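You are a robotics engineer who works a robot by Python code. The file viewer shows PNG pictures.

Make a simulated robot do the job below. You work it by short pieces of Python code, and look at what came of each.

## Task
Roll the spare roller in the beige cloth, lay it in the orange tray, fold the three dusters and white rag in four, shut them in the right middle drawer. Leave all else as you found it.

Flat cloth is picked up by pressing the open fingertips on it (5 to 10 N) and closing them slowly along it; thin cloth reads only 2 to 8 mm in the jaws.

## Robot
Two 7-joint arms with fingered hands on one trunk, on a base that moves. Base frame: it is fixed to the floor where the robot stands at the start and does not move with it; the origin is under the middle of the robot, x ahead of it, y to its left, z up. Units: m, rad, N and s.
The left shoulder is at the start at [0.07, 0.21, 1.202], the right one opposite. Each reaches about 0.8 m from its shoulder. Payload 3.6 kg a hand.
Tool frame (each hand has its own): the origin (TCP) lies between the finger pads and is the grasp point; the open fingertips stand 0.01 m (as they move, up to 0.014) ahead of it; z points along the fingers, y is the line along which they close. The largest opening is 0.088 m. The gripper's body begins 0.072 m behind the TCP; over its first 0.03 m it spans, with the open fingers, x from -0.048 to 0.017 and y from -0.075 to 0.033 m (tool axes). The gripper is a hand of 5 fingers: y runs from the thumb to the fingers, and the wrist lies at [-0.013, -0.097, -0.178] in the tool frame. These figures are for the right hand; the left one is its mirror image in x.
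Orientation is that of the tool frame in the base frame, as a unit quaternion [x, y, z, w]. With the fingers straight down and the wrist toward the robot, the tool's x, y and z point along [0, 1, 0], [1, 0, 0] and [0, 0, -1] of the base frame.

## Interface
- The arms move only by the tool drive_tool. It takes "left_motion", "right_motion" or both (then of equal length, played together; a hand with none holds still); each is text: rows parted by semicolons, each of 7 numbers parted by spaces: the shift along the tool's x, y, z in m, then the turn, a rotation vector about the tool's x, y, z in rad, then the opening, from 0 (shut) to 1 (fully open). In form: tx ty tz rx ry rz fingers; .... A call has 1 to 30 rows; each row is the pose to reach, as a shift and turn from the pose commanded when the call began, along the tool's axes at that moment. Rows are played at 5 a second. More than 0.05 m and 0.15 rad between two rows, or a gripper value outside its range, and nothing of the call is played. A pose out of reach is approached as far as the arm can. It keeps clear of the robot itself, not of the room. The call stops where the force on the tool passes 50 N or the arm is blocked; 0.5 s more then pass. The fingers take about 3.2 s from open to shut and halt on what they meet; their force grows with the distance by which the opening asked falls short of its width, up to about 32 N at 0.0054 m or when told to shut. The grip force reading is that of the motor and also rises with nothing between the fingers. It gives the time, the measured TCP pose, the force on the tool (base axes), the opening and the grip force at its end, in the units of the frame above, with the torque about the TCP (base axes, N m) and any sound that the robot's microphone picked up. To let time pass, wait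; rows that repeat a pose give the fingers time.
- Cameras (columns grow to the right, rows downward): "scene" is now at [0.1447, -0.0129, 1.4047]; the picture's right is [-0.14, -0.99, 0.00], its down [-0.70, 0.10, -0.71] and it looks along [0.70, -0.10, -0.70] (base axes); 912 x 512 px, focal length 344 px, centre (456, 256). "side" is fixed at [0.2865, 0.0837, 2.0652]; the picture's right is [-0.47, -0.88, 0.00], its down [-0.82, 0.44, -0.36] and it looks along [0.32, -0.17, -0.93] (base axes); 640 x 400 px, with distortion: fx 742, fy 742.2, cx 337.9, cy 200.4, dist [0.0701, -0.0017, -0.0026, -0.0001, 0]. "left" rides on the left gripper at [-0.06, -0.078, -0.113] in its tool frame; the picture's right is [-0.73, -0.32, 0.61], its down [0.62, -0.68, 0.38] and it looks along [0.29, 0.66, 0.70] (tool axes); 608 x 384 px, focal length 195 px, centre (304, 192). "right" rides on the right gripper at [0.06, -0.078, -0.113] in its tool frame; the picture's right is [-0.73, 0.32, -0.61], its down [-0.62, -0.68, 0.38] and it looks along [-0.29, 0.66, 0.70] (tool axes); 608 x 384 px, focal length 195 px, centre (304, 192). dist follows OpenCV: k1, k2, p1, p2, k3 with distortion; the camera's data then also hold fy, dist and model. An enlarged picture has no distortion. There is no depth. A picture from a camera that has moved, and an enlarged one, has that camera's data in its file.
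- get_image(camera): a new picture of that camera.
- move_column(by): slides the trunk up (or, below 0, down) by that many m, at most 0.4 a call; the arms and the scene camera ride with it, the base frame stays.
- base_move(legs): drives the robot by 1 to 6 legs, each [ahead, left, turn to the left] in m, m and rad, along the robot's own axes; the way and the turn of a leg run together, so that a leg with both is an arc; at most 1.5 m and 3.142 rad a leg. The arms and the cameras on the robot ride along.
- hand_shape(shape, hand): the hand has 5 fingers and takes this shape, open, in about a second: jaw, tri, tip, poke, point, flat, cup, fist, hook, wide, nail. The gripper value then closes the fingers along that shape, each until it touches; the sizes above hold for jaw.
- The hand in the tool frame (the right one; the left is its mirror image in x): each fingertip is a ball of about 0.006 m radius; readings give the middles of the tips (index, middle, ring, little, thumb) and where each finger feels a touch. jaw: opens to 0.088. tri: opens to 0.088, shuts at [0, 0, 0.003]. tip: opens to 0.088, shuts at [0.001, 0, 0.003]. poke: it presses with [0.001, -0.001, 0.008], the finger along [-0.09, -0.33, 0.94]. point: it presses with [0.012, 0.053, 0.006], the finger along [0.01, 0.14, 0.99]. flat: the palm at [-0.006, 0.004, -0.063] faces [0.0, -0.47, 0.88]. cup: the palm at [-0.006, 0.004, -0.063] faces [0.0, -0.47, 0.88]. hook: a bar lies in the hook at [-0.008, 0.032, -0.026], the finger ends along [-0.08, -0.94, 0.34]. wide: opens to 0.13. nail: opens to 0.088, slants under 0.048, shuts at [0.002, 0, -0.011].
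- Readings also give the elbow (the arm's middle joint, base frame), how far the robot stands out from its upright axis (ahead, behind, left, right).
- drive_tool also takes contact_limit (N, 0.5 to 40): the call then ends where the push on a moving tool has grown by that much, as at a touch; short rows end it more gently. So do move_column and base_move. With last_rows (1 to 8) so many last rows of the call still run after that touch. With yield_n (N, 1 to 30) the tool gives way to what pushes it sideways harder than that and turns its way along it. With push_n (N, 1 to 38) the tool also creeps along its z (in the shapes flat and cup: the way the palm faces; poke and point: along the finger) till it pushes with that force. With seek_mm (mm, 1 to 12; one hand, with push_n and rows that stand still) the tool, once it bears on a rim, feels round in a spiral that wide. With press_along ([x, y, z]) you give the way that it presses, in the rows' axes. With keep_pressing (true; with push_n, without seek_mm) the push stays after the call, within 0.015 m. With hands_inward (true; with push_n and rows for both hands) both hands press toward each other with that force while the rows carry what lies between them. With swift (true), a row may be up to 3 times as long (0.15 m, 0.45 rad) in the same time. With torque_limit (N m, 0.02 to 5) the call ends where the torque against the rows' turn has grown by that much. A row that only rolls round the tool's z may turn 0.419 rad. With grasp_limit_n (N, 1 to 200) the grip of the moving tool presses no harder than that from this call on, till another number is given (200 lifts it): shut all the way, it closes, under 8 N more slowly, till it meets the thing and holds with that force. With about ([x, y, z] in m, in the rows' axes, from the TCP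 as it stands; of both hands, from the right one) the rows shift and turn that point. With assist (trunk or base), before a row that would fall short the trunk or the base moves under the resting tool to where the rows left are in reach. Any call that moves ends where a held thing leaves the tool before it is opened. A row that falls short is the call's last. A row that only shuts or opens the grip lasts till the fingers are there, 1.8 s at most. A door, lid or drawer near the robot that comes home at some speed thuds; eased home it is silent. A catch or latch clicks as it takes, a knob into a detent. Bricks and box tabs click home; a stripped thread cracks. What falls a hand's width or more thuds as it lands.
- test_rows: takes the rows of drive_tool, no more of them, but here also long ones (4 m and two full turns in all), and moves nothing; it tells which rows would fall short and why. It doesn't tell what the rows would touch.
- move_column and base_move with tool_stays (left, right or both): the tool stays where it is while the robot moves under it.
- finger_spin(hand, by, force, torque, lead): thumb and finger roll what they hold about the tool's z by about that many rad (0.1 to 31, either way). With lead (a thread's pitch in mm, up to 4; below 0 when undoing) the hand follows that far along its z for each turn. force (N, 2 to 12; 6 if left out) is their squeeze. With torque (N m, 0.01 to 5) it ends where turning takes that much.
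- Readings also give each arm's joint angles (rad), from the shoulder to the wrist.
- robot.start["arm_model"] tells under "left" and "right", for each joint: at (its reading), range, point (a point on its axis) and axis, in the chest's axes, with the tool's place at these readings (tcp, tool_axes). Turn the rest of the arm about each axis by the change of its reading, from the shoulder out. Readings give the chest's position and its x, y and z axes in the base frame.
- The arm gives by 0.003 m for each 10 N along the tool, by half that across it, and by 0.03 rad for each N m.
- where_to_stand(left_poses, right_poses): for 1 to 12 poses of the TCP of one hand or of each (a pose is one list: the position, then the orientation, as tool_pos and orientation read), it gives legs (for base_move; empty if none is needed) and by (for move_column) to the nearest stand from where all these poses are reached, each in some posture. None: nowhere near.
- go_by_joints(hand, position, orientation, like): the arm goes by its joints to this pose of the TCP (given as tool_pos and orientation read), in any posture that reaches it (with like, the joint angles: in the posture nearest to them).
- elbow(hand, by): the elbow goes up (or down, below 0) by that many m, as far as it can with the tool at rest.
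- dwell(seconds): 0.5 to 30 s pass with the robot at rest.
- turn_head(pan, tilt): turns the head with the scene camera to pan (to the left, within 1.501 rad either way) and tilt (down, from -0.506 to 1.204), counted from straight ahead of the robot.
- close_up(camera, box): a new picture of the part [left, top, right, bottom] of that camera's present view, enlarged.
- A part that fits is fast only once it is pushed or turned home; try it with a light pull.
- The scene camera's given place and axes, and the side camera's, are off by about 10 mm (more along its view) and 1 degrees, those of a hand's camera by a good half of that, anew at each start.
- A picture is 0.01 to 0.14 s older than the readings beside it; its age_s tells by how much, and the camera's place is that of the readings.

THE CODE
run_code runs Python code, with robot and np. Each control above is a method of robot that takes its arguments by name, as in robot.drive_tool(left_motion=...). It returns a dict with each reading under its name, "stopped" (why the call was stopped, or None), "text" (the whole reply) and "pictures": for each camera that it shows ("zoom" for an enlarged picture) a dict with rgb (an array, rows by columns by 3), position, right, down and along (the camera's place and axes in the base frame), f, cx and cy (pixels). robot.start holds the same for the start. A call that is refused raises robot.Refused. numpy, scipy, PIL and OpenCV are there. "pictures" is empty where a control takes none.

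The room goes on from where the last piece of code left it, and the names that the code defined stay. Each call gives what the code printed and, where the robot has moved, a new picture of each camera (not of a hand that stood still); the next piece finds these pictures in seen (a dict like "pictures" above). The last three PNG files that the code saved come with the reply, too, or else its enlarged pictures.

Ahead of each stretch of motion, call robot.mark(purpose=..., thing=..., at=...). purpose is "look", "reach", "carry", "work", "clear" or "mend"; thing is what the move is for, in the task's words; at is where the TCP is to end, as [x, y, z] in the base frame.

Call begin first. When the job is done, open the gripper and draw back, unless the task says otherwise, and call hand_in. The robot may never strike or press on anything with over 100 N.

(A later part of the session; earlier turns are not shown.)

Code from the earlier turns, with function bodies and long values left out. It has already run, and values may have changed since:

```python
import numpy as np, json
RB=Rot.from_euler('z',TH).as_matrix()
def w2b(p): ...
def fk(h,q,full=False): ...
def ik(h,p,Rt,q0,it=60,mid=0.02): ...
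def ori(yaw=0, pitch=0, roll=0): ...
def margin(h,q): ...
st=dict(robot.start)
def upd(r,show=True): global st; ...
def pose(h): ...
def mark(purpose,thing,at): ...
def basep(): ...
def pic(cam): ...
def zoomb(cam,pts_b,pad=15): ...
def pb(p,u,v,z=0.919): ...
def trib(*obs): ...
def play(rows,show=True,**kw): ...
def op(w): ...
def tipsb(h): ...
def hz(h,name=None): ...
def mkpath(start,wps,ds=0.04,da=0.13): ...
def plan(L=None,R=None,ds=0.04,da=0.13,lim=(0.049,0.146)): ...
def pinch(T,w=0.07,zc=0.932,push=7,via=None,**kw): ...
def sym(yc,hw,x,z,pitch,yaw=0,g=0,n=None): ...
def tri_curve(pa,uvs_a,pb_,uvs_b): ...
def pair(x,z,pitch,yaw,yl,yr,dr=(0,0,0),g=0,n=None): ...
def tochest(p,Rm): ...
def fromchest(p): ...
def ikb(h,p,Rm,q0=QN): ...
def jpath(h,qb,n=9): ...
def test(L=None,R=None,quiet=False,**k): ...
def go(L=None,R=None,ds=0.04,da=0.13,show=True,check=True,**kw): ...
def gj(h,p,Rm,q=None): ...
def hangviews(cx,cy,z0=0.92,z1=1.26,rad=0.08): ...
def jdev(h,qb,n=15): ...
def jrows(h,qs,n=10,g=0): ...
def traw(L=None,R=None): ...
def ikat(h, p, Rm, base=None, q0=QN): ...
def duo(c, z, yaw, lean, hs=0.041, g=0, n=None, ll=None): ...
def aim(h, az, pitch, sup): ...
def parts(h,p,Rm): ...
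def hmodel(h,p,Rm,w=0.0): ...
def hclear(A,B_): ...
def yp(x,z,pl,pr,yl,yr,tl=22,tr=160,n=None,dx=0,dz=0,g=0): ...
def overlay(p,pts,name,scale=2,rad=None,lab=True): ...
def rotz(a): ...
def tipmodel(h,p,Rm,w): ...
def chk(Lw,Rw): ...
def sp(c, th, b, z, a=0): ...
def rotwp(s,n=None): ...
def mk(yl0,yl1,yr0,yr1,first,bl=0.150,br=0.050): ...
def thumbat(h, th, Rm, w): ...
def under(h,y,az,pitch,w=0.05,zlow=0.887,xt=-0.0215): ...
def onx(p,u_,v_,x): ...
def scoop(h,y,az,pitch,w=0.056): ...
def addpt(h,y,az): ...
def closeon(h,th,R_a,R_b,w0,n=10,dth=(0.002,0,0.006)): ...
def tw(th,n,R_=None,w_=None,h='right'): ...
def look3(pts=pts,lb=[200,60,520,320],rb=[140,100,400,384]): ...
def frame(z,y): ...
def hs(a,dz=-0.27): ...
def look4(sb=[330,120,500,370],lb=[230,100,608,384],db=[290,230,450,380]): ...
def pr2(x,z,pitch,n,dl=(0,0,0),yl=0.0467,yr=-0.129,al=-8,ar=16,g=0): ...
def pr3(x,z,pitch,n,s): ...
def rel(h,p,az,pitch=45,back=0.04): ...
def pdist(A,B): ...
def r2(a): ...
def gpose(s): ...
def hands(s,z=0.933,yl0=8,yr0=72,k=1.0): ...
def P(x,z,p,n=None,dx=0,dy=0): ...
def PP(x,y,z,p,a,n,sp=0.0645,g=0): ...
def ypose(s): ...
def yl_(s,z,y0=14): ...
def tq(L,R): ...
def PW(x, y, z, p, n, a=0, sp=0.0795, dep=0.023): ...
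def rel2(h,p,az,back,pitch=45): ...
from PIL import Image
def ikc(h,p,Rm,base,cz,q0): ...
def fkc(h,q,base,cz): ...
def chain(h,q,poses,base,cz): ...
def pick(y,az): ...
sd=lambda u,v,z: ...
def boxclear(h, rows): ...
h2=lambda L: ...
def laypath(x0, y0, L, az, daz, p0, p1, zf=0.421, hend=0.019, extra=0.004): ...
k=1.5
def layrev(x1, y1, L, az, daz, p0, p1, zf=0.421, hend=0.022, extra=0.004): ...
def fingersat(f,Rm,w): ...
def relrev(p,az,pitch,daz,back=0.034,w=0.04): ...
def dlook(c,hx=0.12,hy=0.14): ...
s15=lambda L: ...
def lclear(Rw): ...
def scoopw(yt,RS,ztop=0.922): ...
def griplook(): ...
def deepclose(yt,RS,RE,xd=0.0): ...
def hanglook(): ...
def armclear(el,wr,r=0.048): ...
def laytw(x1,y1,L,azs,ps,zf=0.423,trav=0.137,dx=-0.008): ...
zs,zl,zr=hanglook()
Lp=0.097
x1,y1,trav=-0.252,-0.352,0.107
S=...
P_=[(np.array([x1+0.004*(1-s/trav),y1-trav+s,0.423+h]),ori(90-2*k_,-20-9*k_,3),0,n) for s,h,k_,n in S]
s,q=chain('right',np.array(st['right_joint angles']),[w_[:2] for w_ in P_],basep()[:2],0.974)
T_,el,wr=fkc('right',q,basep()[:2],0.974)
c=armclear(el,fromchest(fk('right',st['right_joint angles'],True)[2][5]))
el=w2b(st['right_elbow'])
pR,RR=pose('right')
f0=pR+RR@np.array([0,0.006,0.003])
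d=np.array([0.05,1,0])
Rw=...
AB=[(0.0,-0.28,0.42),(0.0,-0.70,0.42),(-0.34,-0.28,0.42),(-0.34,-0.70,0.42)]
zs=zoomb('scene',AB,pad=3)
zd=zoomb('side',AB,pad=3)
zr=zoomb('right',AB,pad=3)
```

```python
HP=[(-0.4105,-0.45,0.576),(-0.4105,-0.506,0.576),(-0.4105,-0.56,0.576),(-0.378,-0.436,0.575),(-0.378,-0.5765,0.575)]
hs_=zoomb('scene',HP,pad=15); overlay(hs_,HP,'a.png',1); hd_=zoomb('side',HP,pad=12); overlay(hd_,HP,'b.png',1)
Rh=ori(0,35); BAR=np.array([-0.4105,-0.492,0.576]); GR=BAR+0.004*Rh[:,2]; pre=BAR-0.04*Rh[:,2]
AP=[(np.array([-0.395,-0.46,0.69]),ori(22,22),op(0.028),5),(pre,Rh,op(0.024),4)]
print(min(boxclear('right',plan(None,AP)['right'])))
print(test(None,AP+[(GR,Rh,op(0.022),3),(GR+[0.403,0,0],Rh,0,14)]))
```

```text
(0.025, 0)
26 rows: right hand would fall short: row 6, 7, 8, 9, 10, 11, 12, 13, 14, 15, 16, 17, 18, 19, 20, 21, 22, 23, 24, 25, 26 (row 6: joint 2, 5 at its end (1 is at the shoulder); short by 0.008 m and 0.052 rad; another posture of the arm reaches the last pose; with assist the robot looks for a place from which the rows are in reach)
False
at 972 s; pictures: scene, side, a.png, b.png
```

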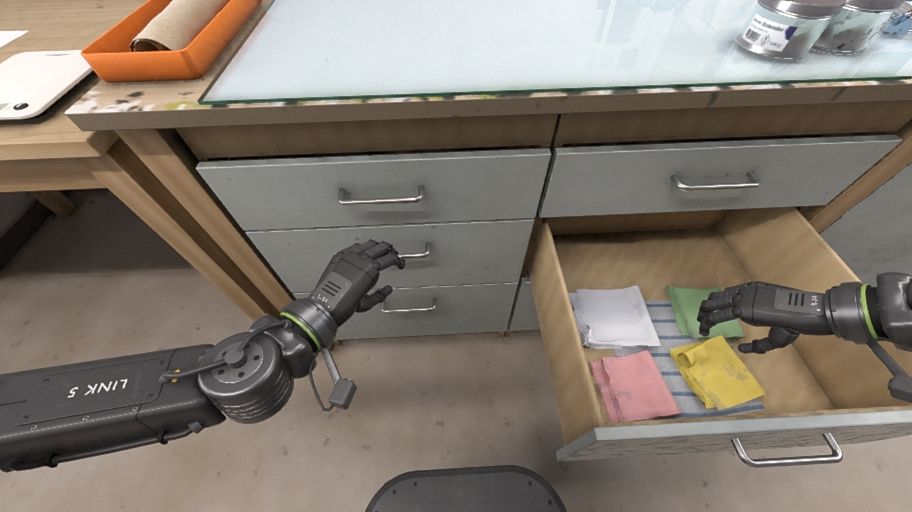

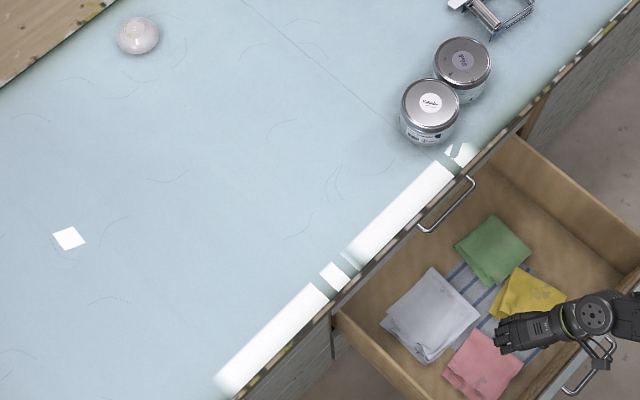

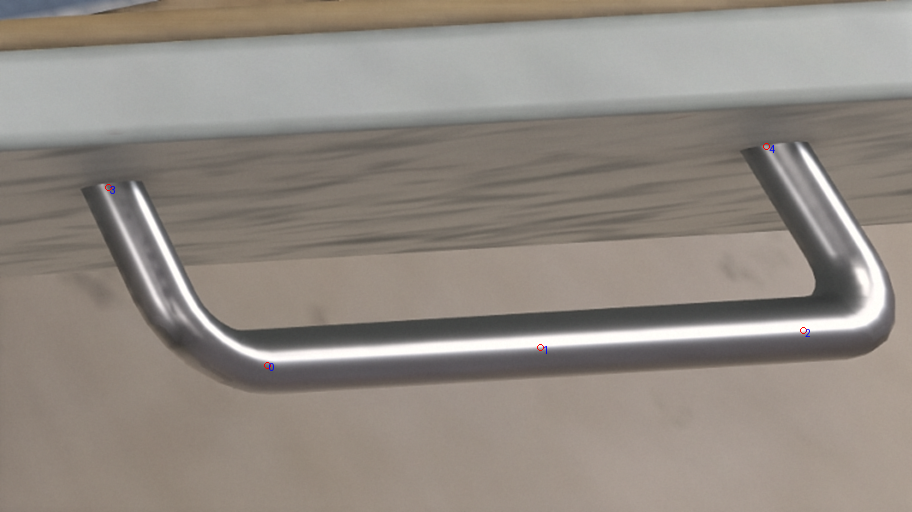

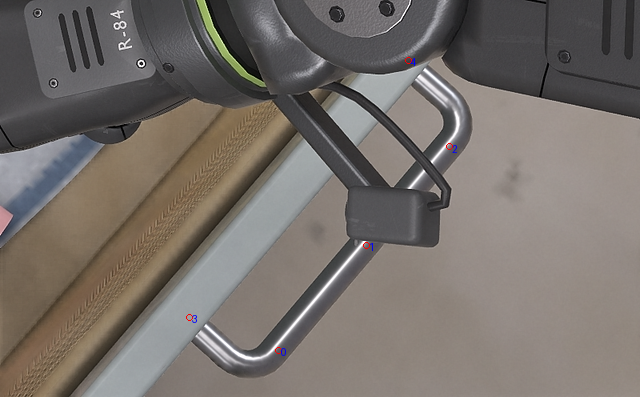

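```python
print(w2b(st['right_elbow']).round(3))
tail=[(GR,Rh,op(0.022),3),(GR+[0.403,0,0],Rh,0,14)]
for mid in [[(np.array([-0.31,-0.40,0.69]),ori(25,10),op(0.03),4),(np.array([-0.40,-0.46,0.68]),ori(5,24),op(0.028),4)],
            [(np.array([-0.30,-0.38,0.69]),ori(40,28),op(0.03),4),(np.array([-0.40,-0.45,0.68]),ori(18,36),op(0.028),4)],
            [(np.array([-0.30,-0.36,0.69]),ori(15,20),op(0.03),5),(np.array([-0.40,-0.44,0.68]),ori(0,32),op(0.028),4)]]:
    print(tq(None,mid+[(pre,Rh,op(0.024),4)]+tail))
for az,pt,y in [(30,45,-0.36),(20,45,-0.36),(35,35,-0.38),(10,50,-0.36),(30,55,-0.34)]:
    Rp2=ori(az,pt)
    W_=[(np.array([-0.37,(y-0.4)/2,0.685]),ori((az+52)/2,pt*0.6),op(0.015),5),(np.array([-0.41,y,0.64]),ori(az,pt-3),0,3),(np.array([-0.392,y,0.595]),Rp2,0,3),(np.array([0.014,y,0.595]),Rp2,0,14)]
    print(az,pt,y,tq(None,W_),min(boxclear('right',plan(None,W_[:3])['right'])))
```

```text
[-0.542 -0.534  1.065]
NO (row 8: joint 2, 5 at its end (1 is at the shoulder); s
NO (row 7: joint 2, 5 at its end (1 is at the shoulder); s
NO (row 7: joint 4 at its end (1 is at the shoulder); shor
30 45 -0.36 NO (row 7: joint 2, 5 at its end (1 is at the shoulder); s (-0.007, 0)
20 45 -0.36 NO (row 7: joint 2, 5 at its end (1 is at the shoulder); s (-0.005, 0)
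35 35 -0.38 NO (row 10: joint 2, 3 at its end (1 is at the shoulder);  (-0.009, 0)
10 50 -0.36 NO (row 7: joint 2, 5 at its end (1 is at the shoulder); s (-0.0, 0)
30 55 -0.34 NO (row 7: joint 2, 5 at its end (1 is at the shoulder); s (-0.007, 0)
at 972 s; pictures: scene, side
```

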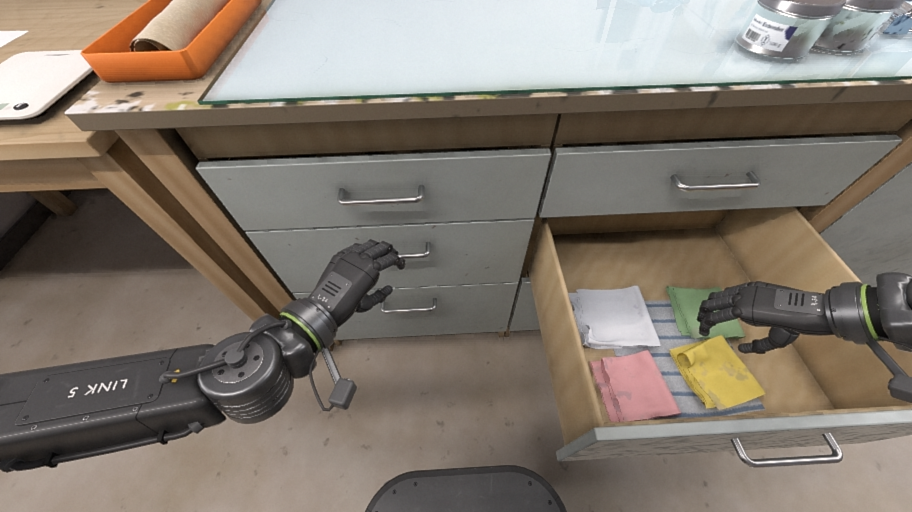

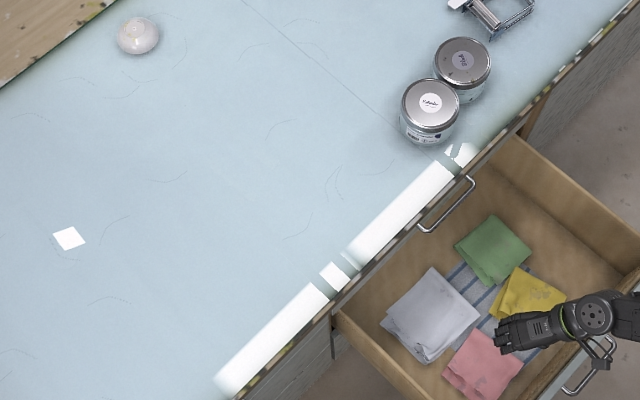

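```python
qa=np.array(st['right_joint angles']); b=basep(); czn=0.973
TG=np.array([-0.44,-0.492,0.66]); RT=ori(0,30)
best=[]
for seed in ([0.0,1.5,-0.8,2.0,1.9,0.8,-1.2],[-0.3,1.3,-0.9,2.0,1.6,1.0,-0.8],[0.3,1.9,-1.2,2.1,2.2,0.6,-1.4],[-0.6,1.0,-0.5,2.1,1.6,0.9,-1.0],[0.2,1.7,-1.5,2.1,2.3,0.9,-1.4]):
    q,ep,er=ik('right',*tochest(TG,RT),np.array(seed,float),it=120,mid=0.005)
    Rc=RB.T@np.array(st['chest axes']).T
    path=[fk('right',qa+(q-qa)*s_) for s_ in np.linspace(0,1,13)]
    rows=[(fromchest(T),Rc@Rt,op(0.036)) for T,Rt in path]
    s_,qe=chain('right',q,[(TG,RT),(pre,Rh),(GR,Rh),(GR+[0.13,0,0],Rh),(GR+[0.27,0,0],Rh),(GR+[0.403,0,0],Rh)],b[:2],czn)
    print(q.round(2),round(ep,4),round(margin('right',q),2),'clear',min(boxclear('right',rows)),'zmin',round(min(r_[0][2] for r_ in rows),3),'elb',fromchest(fk('right',q,True)[2][3]).round(2),'push',s_,qe.round(2))
    best.append(q)
```

```text
[ 0.31  1.94 -2.12  2.1   1.43  1.34 -0.21] 0.0 0.08 clear (-0.009, 0) zmin 0.611 elb [-0.56 -0.54  1.05] push 41/0.03 [ 0.4   1.04 -0.89  1.21  1.5   0.23 -0.26]
[ 0.31  1.94 -2.11  2.1   1.43  1.34 -0.21] 0.0 0.07 clear (-0.009, 0) zmin 0.611 elb [-0.56 -0.54  1.05] push 41/0.03 [ 0.4   1.04 -0.89  1.21  1.5   0.23 -0.26]
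[ 0.38  1.96 -2.16  2.1   1.41  1.3  -0.2 ] 0.0 0.11 clear (-0.009, 0) zmin 0.614 elb [-0.57 -0.53  1.05] push 41/0.03 [ 0.4   1.04 -0.89  1.21  1.5   0.23 -0.26]
[ 0.3   1.94 -2.11  2.1   1.43  1.34 -0.21] 0.0 0.07 clear (-0.009, 0) zmin 0.611 elb [-0.56 -0.54  1.05] push 41/0.03 [ 0.4   1.04 -0.89  1.21  1.5   0.23 -0.26]
[ 0.33  1.95 -2.13  2.1   1.42  1.33 -0.21] 0.0 0.08 clear (-0.009, 0) zmin 0.612 elb [-0.56 -0.54  1.05] push 41/0.03 [ 0.4   1.04 -0.89  1.21  1.5   0.23 -0.26]
at 972 s; pictures: none, as the robot has not moved
```

```python
import itertools
res=[]
for az1,p1,xy in itertools.product((0,-20,-35),(0,15),((-0.25,-0.47),(-0.27,-0.53),(-0.20,-0.45))):
    mid=[(np.array([xy[0],xy[1],0.70]),ori(az1,p1),op(0.03)),(np.array([-0.40,-0.51,0.685]),ori(az1*0.6,28),op(0.028))]
    t=tq(None,mid+[(pre,Rh,op(0.024))]+[(GR,Rh,op(0.022)),(GR+[0.403,0,0],Rh,0,9)]); print(az1,p1,xy,t)
```

```text
0 0 (-0.25, -0.47) NO (row 18: joint 3, 6 at its end (1 is at the shoulder); 
0 0 (-0.27, -0.53) NO (row 14: joint 2, 5 at its end (1 is at the shoulder); 
0 0 (-0.2, -0.45) NO (row 18: joint 3, 6 at its end (1 is at the shoulder); 
0 15 (-0.25, -0.47) NO (row 18: joint 3, 6 at its end (1 is at the shoulder); 
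0 15 (-0.27, -0.53) NO (row 13: joint 2, 5 at its end (1 is at the shoulder); 
0 15 (-0.2, -0.45) NO (row 18: joint 3, 6 at its end (1 is at the shoulder); 
-20 0 (-0.25, -0.47) NO (row 19: joint 3, 6 at its end (1 is at the shoulder); 
-20 0 (-0.27, -0.53) NO (row 19: joint 3, 6 at its end (1 is at the shoulder); 
-20 0 (-0.2, -0.45) NO (row 20: joint 3, 6 at its end (1 is at the shoulder); 
-20 15 (-0.25, -0.47) NO (row 19: joint 3, 6 at its end (1 is at the shoulder); 
-20 15 (-0.27, -0.53) NO (row 19: joint 3, 6 at its end (1 is at the shoulder); 
-20 15 (-0.2, -0.45) NO (row 20: joint 3, 6 at its end (1 is at the shoulder); 
-35 0 (-0.25, -0.47) NO (row 11: joint 2, 5 at its end (1 is at the shoulder); 
-35 0 (-0.27, -0.53) NO (row 20: joint 3, 6 at its end (1 is at the shoulder); 
-35 0 (-0.2, -0.45) NO (row 9: joint 2, 5 at its end (1 is at the shoulder); s
-35 15 (-0.25, -0.47) NO (row 12: joint 2, 4, 5 at its end (1 is at the shoulder
-35 15 (-0.27, -0.53) NO (row 20: joint 3, 6 at its end (1 is at the shoulder); 
-35 15 (-0.2, -0.45) NO (row 9: joint 2, 5 at its end (1 is at the shoulder); s
at 972 s; pictures: scene, side
```

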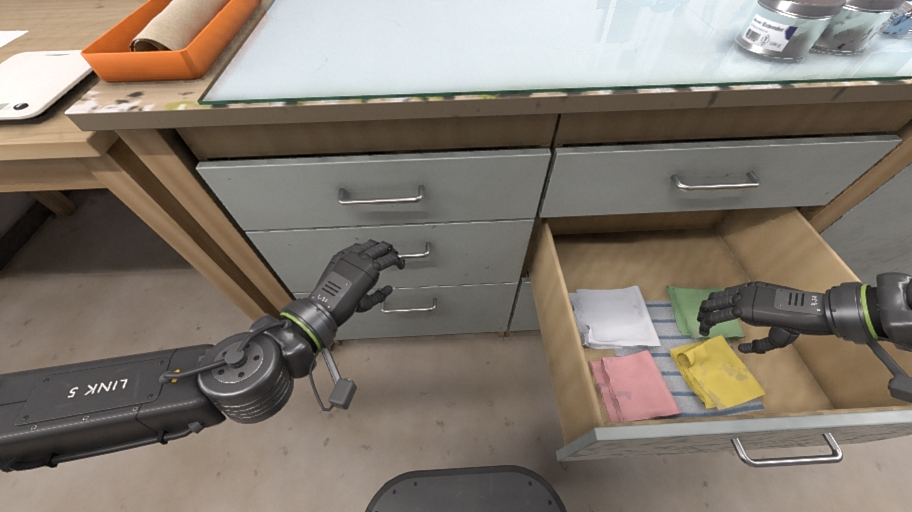

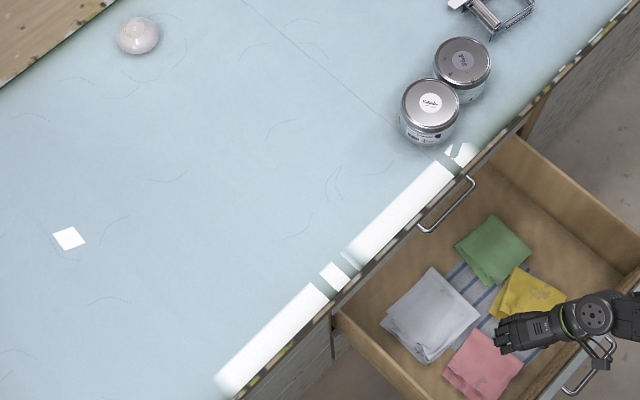

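```python
def pushpose(xb,az,pt,y=-0.497):
    Rm=ori(az,pt); c=Rm@np.array([0,0.034,-0.016]); return np.array([xb-c[0],y-c[1],0.576-c[2]]),Rm
for az,pt,pe in [(10,0,15),(10,10,20),(20,0,15),(20,10,20),(0,5,20),(0,-5,15),(25,-5,10)]:
    p0,R0p=pushpose(-0.4105-0.012,az,pt); p1,R1p=pushpose(-0.008,0,pe)
    W_=[(np.array([-0.405,-0.465,0.69]),ori((az+52)/2-5,pt/2),op(0.014)),(p0+[-0.006,0,0.06],R0p,0),(p0,R0p,0),(p1,R1p,0,14)]
    print(az,pt,pe,tq(None,W_),min(boxclear('right',plan(None,W_[:3])['right'])))
```

```text
10 0 15 OK (0.03, 0)
10 10 20 NO (row 16: joint 2, 3 at its end (1 is at the shoulder);  (0.035, 0)
20 0 15 NO (row 17: joint 3, 5 at its end (1 is at the shoulder);  (0.023, 0)
20 10 20 NO (row 17: joint 2, 3 at its end (1 is at the shoulder);  (0.029, 0)
0 5 20 OK (0.039, 0)
0 -5 15 OK (0.034, 0)
25 -5 10 OK (0.018, 0)
at 972 s; pictures: scene, side
```

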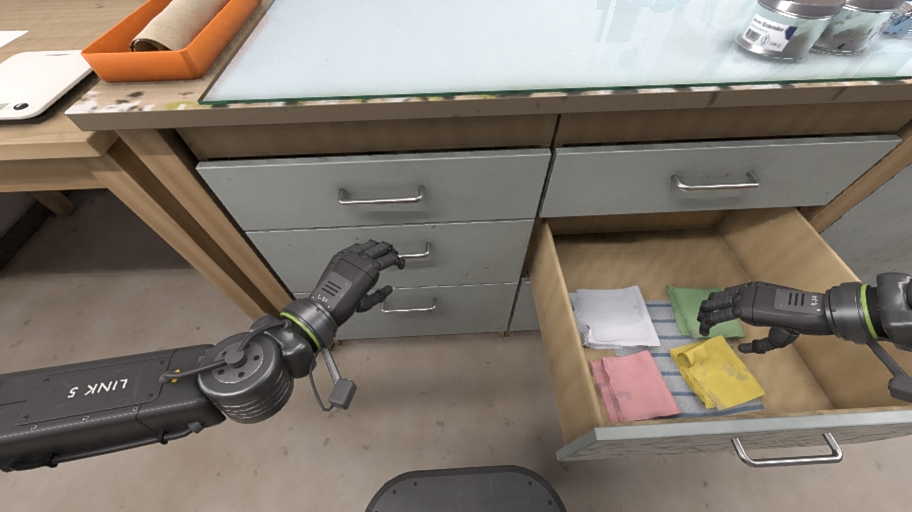

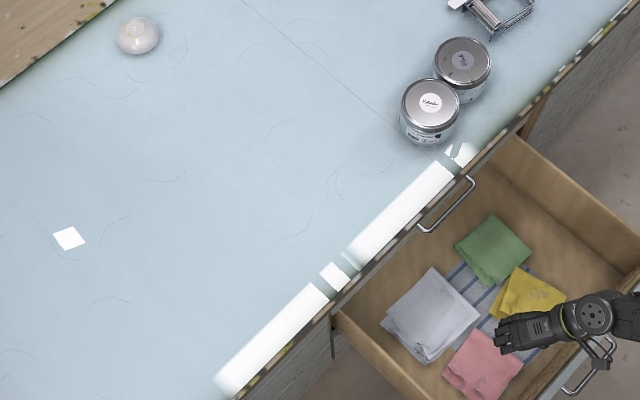

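```python
p0,R0p=pushpose(-0.4105-0.010,0,0); p1,R1p=pushpose(-0.008,0,18)
W_=[(np.array([-0.405,-0.465,0.69]),ori(21,0),op(0.014),5),(p0+[-0.006,0,0.06],R0p,0,3),(p0,R0p,0,3)]
assert test(None,W_+[(p1,R1p,0,14)])
mark('reach','right middle drawer',p0)
r=go(None,W_)
print(test(None,[(p1,R1p,0,20)]),w2b(st['right_elbow']).round(3))
hs_=zoomb('scene',HP+[p0+[-0.03,0,0.1]],pad=15); Image.fromarray(hs_['rgb']).save('a.png')
```

```text
26 rows: every row is in reach
t=974.5 stop=None base=[-0.587 -0.031  0.001] cz=0.972
  L p=[-0.1771  0.057   0.7524] ypr=[-34.   42.9  -0.1] w=0.0283 g=0.1 F=[-0.7 -0.2 -0.4] q=[0.87, 1.17, -1.56, 2.5, -0.58, -0.78, 1.61]
  R p=[-0.4554 -0.4959  0.56  ] ypr=[0.1 0.  0.2] w=0.0000 g=2.9 F=[-0.6 -0.8  0.4] q=[1.42, 2.33, -2.48, 2.06, 2.4, -0.04, -1.4]
  | right joints allow a turn about the tool's z of: [1.047, -3.665]
20 rows: every row is in reach
True [-0.715 -0.475  0.979]
at 975 s; pictures: scene, right, side, a.png
```

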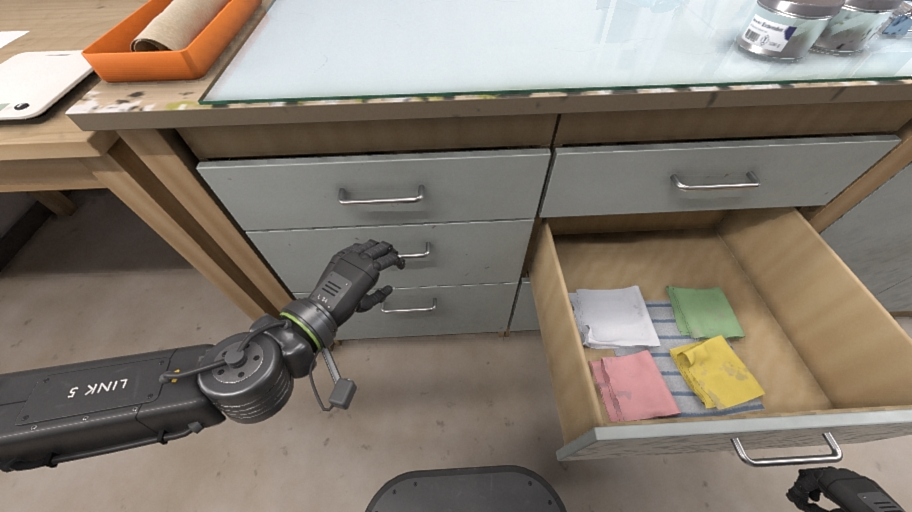

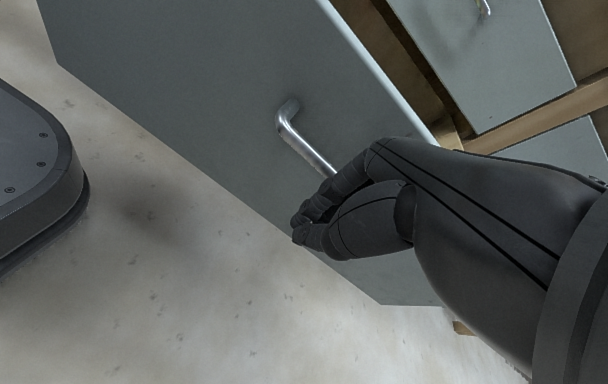

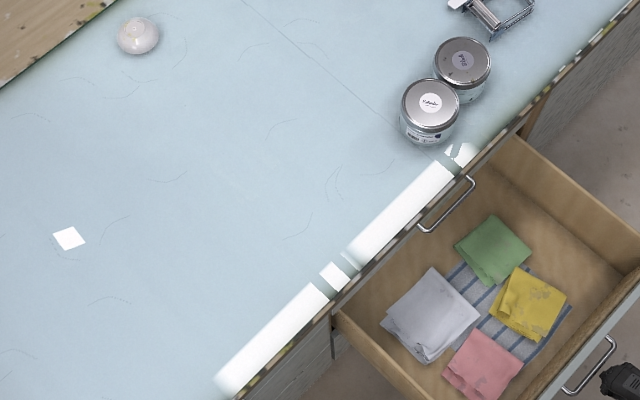

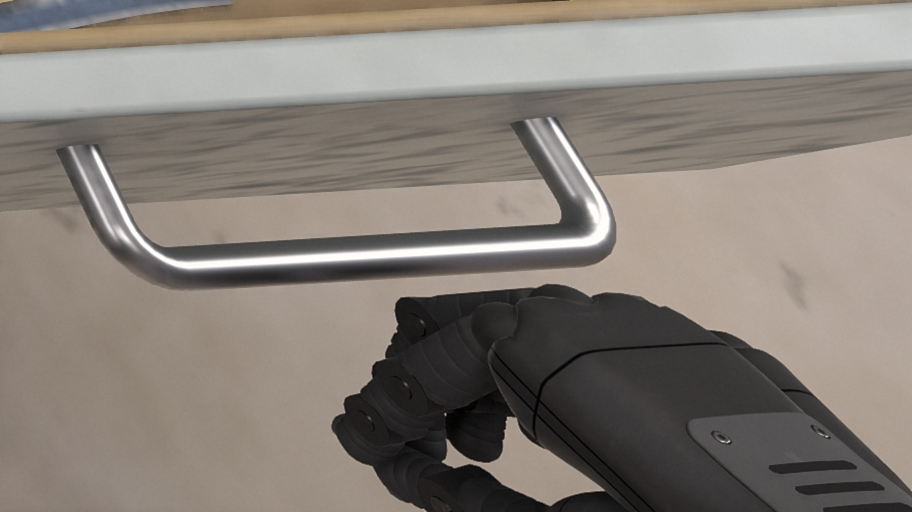

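```python
u=np.linspace(0,1,25)[1:]; sm=0.5-0.5*np.cos(np.pi*u)
rows=[pushpose(-0.4205+(0.4205-0.048)*s_,0,16*s_)+(0,) for s_ in sm]
mark('work','right middle drawer',rows[-1][0])
r=play({'right':rows})
HP2=[(-0.048,-0.45,0.576),(-0.048,-0.56,0.576),(-0.0155,-0.436,0.575),(-0.0155,-0.5765,0.575),(-0.0155,-0.21,0.634),(0.0245,-0.212,0.642)]
hs_=zoomb('scene',HP2,pad=15); overlay(hs_,HP2,'a.png',1)
hl_=zoomb('left',HP2,pad=15); overlay(hl_,HP2,'b.png',2)
```

```text
t=979.7 stop=None base=[-0.586 -0.03   0.001] cz=0.974
  L p=[-0.1769  0.0572  0.7522] ypr=[-34.   42.9  -0.2] w=0.0283 g=0.0 F=[-1.6 -0.1 -0.4] q=[0.86, 1.17, -1.56, 2.5, -0.59, -0.78, 1.61]
  R p=[-0.0764 -0.4987  0.5517] ypr=[-0.2 16.2 -0.2] w=0.0000 g=3.3 F=[-4.4  0.2  4.9] q=[1.14, 1.26, -2.0, 1.44, 2.32, 0.26, -0.64]
  | right_touch: [-, [-0.01, 0.0311, -0.02], -, -, -] | right joints allow a turn about the tool's z of: [0.349, 0.0]
at 980 s; pictures: scene, right, side, a.png, b.png
```

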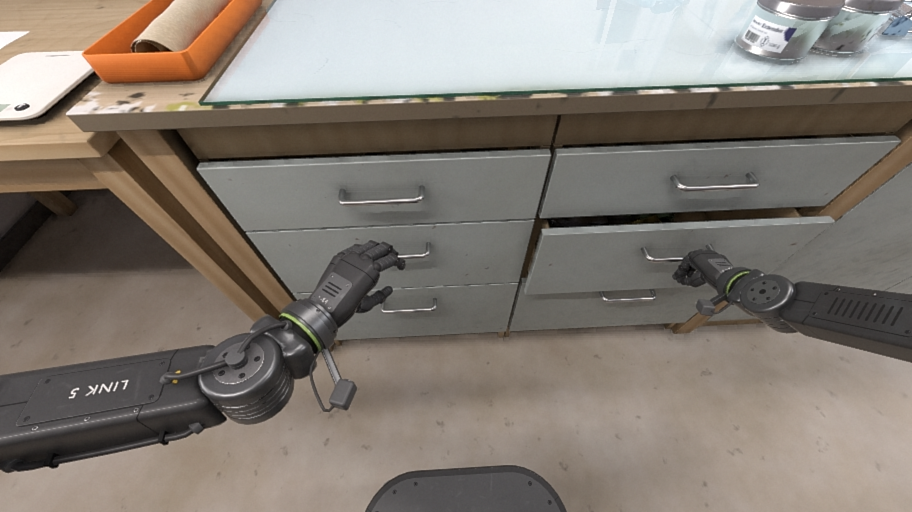

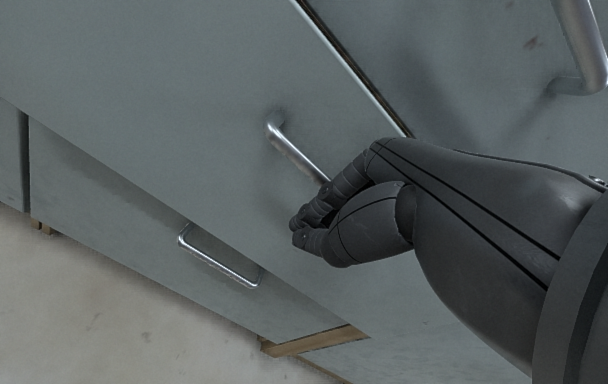

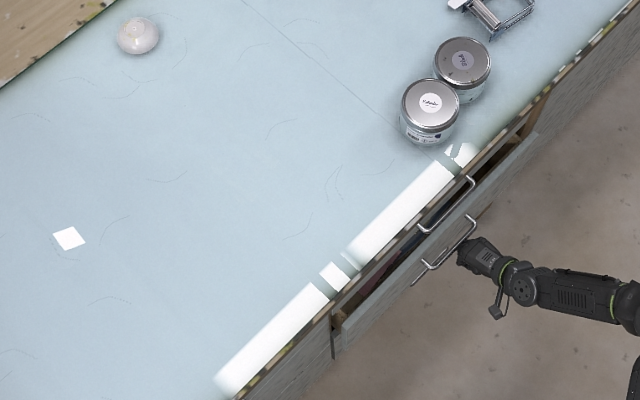

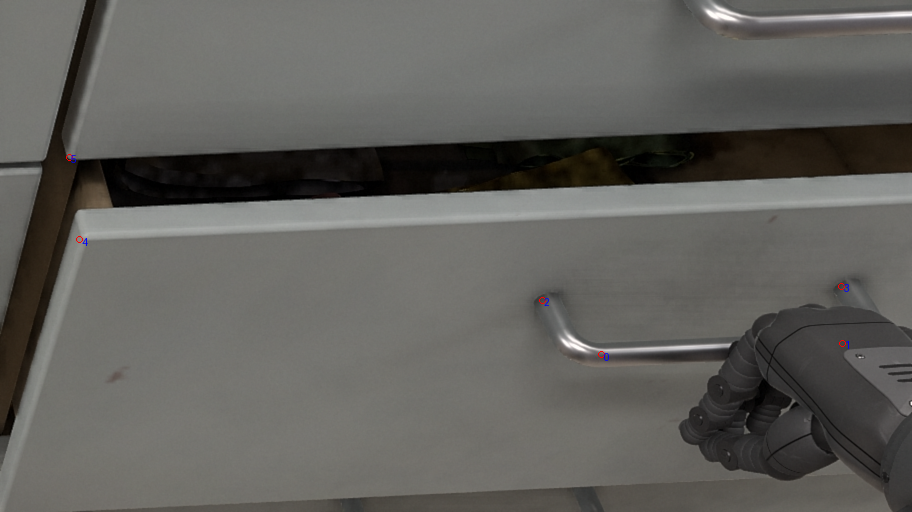

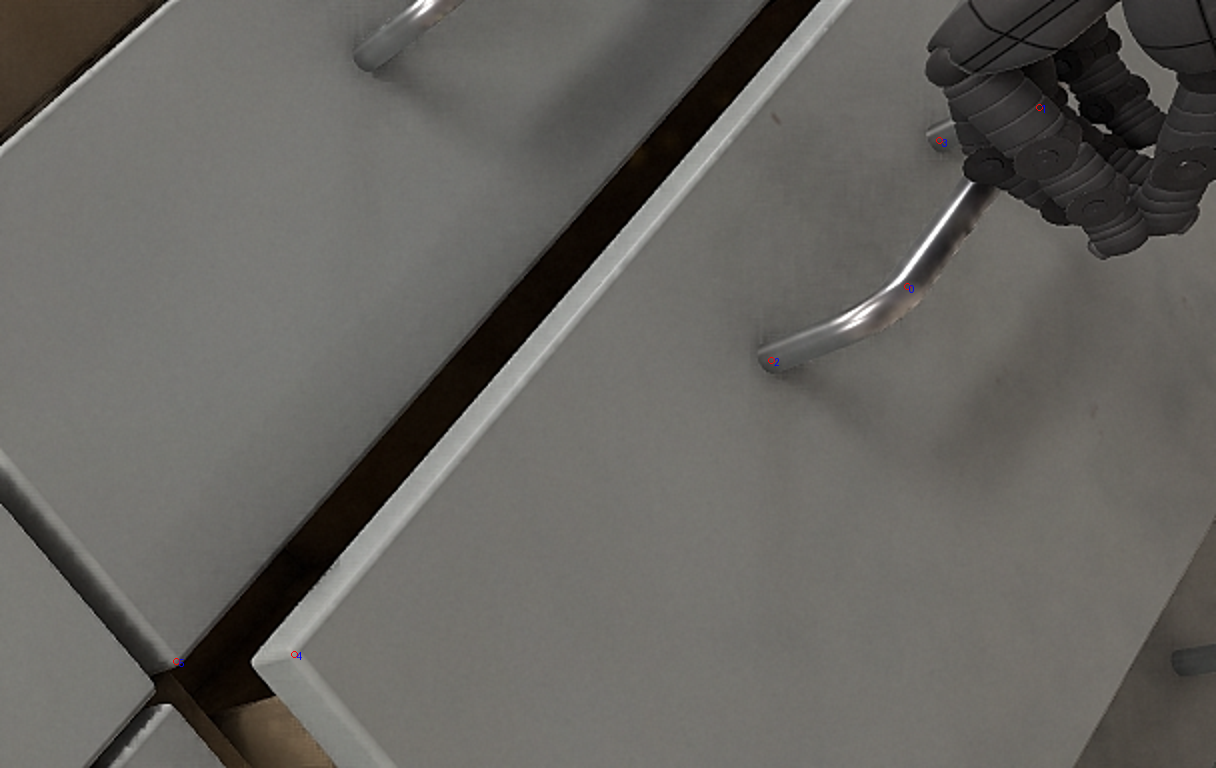

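```python
pR,RR=pose('right')
mark('work','right middle drawer',pR+[0.04,0,0])
r=go(None,[(pR+[0.048,0,0],RR,0,12)],contact_limit=7)
print(pose('right')[0]-pR)
HP3=[(-0.008,-0.45,0.576),(0.0245,-0.436,0.575),(0.0245,-0.21,0.634),(0.0245,-0.212,0.642),(0.0245,-0.15,0.6)]
hl_=zoomb('left',HP3,pad=15); overlay(hl_,HP3,'b.png',2)
hs_=zoomb('scene',HP3+[(0.0245,-0.82,0.6),(0.0245,-0.5,0.38)],pad=10); Image.fromarray(hs_['rgb']).save('a.png')
```

```text
t=982.6 stop=stopped in row 12 (right hand): the force on the tool changed by as much as was asked; the commanded pose now lies on the row's line, as far along as the tool got base=[-0.586 -0.03   0.001] cz=0.974
  L p=[-0.1768  0.0571  0.7523] ypr=[-34.   43.   -0.1] w=0.0283 g=0.1 F=[-1.7  0.4 -0.9] q=[0.87, 1.17, -1.56, 2.5, -0.59, -0.78, 1.61]
  R p=[-0.0364 -0.4988  0.5519] ypr=[-0.4 16.3 -0.2] w=0.0000 g=3.3 F=[-6.5  0.   4.6] q=[1.14, 1.16, -1.96, 1.29, 2.32, 0.19, -0.6]
  | right_touch: [-, [-0.0103, 0.0294, -0.0202], -, -, -] | right joints allow a turn about the tool's z of: [0.349, 0.0] | heard: thud | stopped in row 12 (right hand): the force on the tool changed by as much as was asked; the commanded pose now lies on the row's line, as far along as the tool got
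[ 0.04   -0.0001  0.0002]
at 983 s; pictures: scene, right, side, b.png, a.png
```

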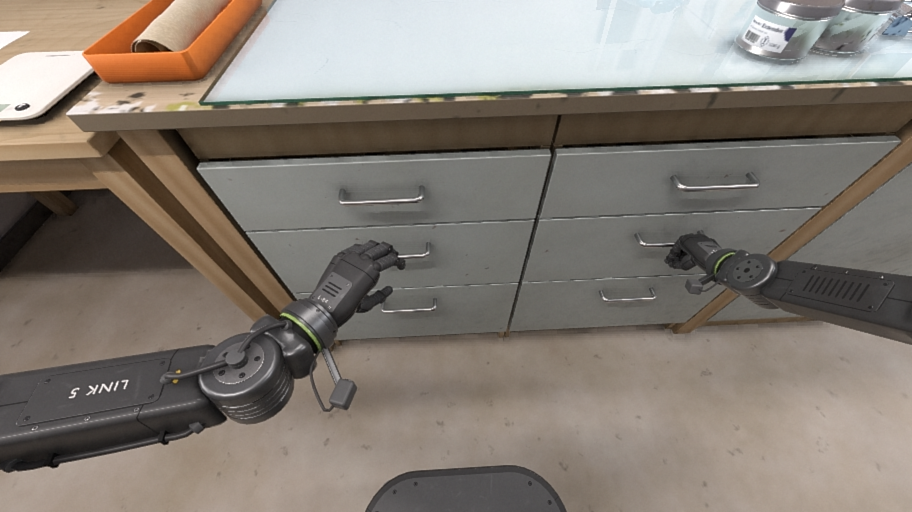

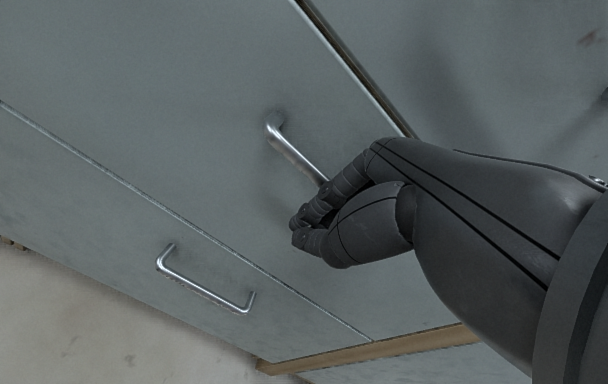

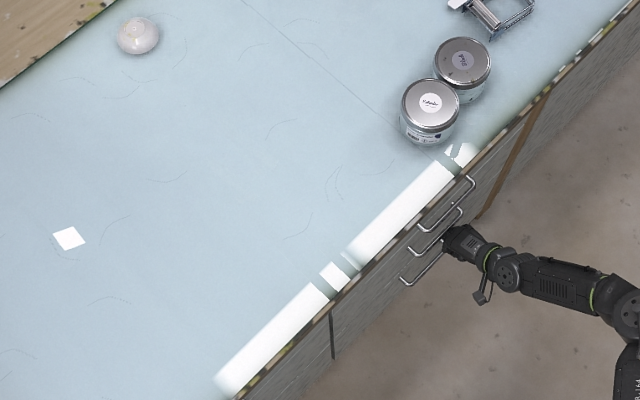

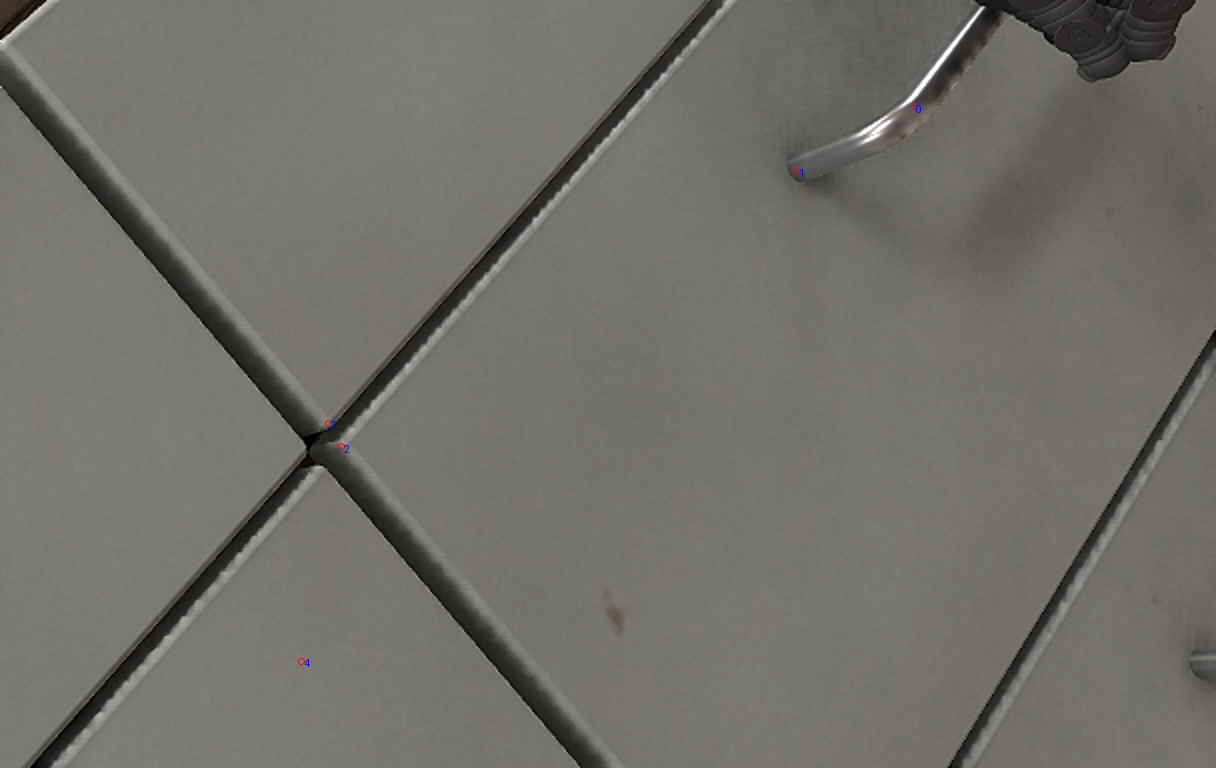

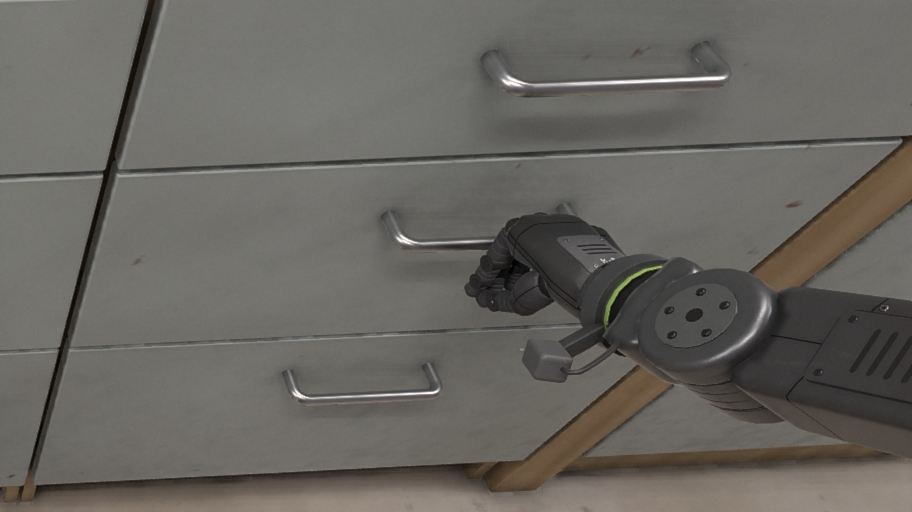

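```python
pR,RR=pose('right'); pL,RL=pose('left')
Rw=[(pR+[-0.04,0,0.008],RR,0,2),(np.array([-0.15,-0.46,0.62]),ori(3,16),op(0.04),5),(np.array([-0.19,-0.42,0.67]),ori(6,16),1.0,7)]
Lw=[(pL,RL,op(0.028),2),(pL,RL,op(0.05),5),(pL,RL,1.0,7)]
mark('clear','right middle drawer',Rw[-1][0])
r=go(Lw,Rw)
mark('look','bench',Rw[-1][0])
upd(robot.turn_head(pan=0.0,tilt=0.55),False)
p0s=robot.start['pictures']; print(p0s.keys())
a=robot.get_image(camera='side')['pictures']['side']['rgb']
Image.fromarray(np.hstack([p0s['side']['rgb'],a])).resize((1920,600)).save('a.png')
Image.fromarray(np.vstack([p0s['scene']['rgb'],pic('scene')['rgb']])).resize((1368,1536)).save('b.png')
zt=zoomb('scene',[(0.05,0.30,0.92),(0.05,0.46,0.92),(0.38,0.30,0.99),(0.38,0.46,0.99)],pad=8); Image.fromarray(zt['rgb']).save('c.png')
```

```text
t=986.1 stop=None base=[-0.586 -0.031  0.001] cz=0.973
  L p=[-0.1766  0.0568  0.7522] ypr=[-34.   42.9  -0.1] w=0.0826 g=0.1 F=[-1.5  0.  -0.4] q=[0.88, 1.17, -1.58, 2.5, -0.59, -0.78, 1.62]
  R p=[-0.1888 -0.4208  0.6694] ypr=[ 6.  15.4  0.1] w=0.0826 g=0.0 F=[-0.7 -0.5  0.8] q=[0.5, 1.78, -1.24, 2.21, 2.88, 0.38, -1.32]
  | left joints allow a turn about the tool's z of: [4.712, 0.0] | right joints allow a turn about the tool's z of: [0.175, -2.269]
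dict_keys(['scene', 'right', 'left', 'side'])
at 989 s; pictures: scene, right, left, side, a.png, b.png, c.png
```

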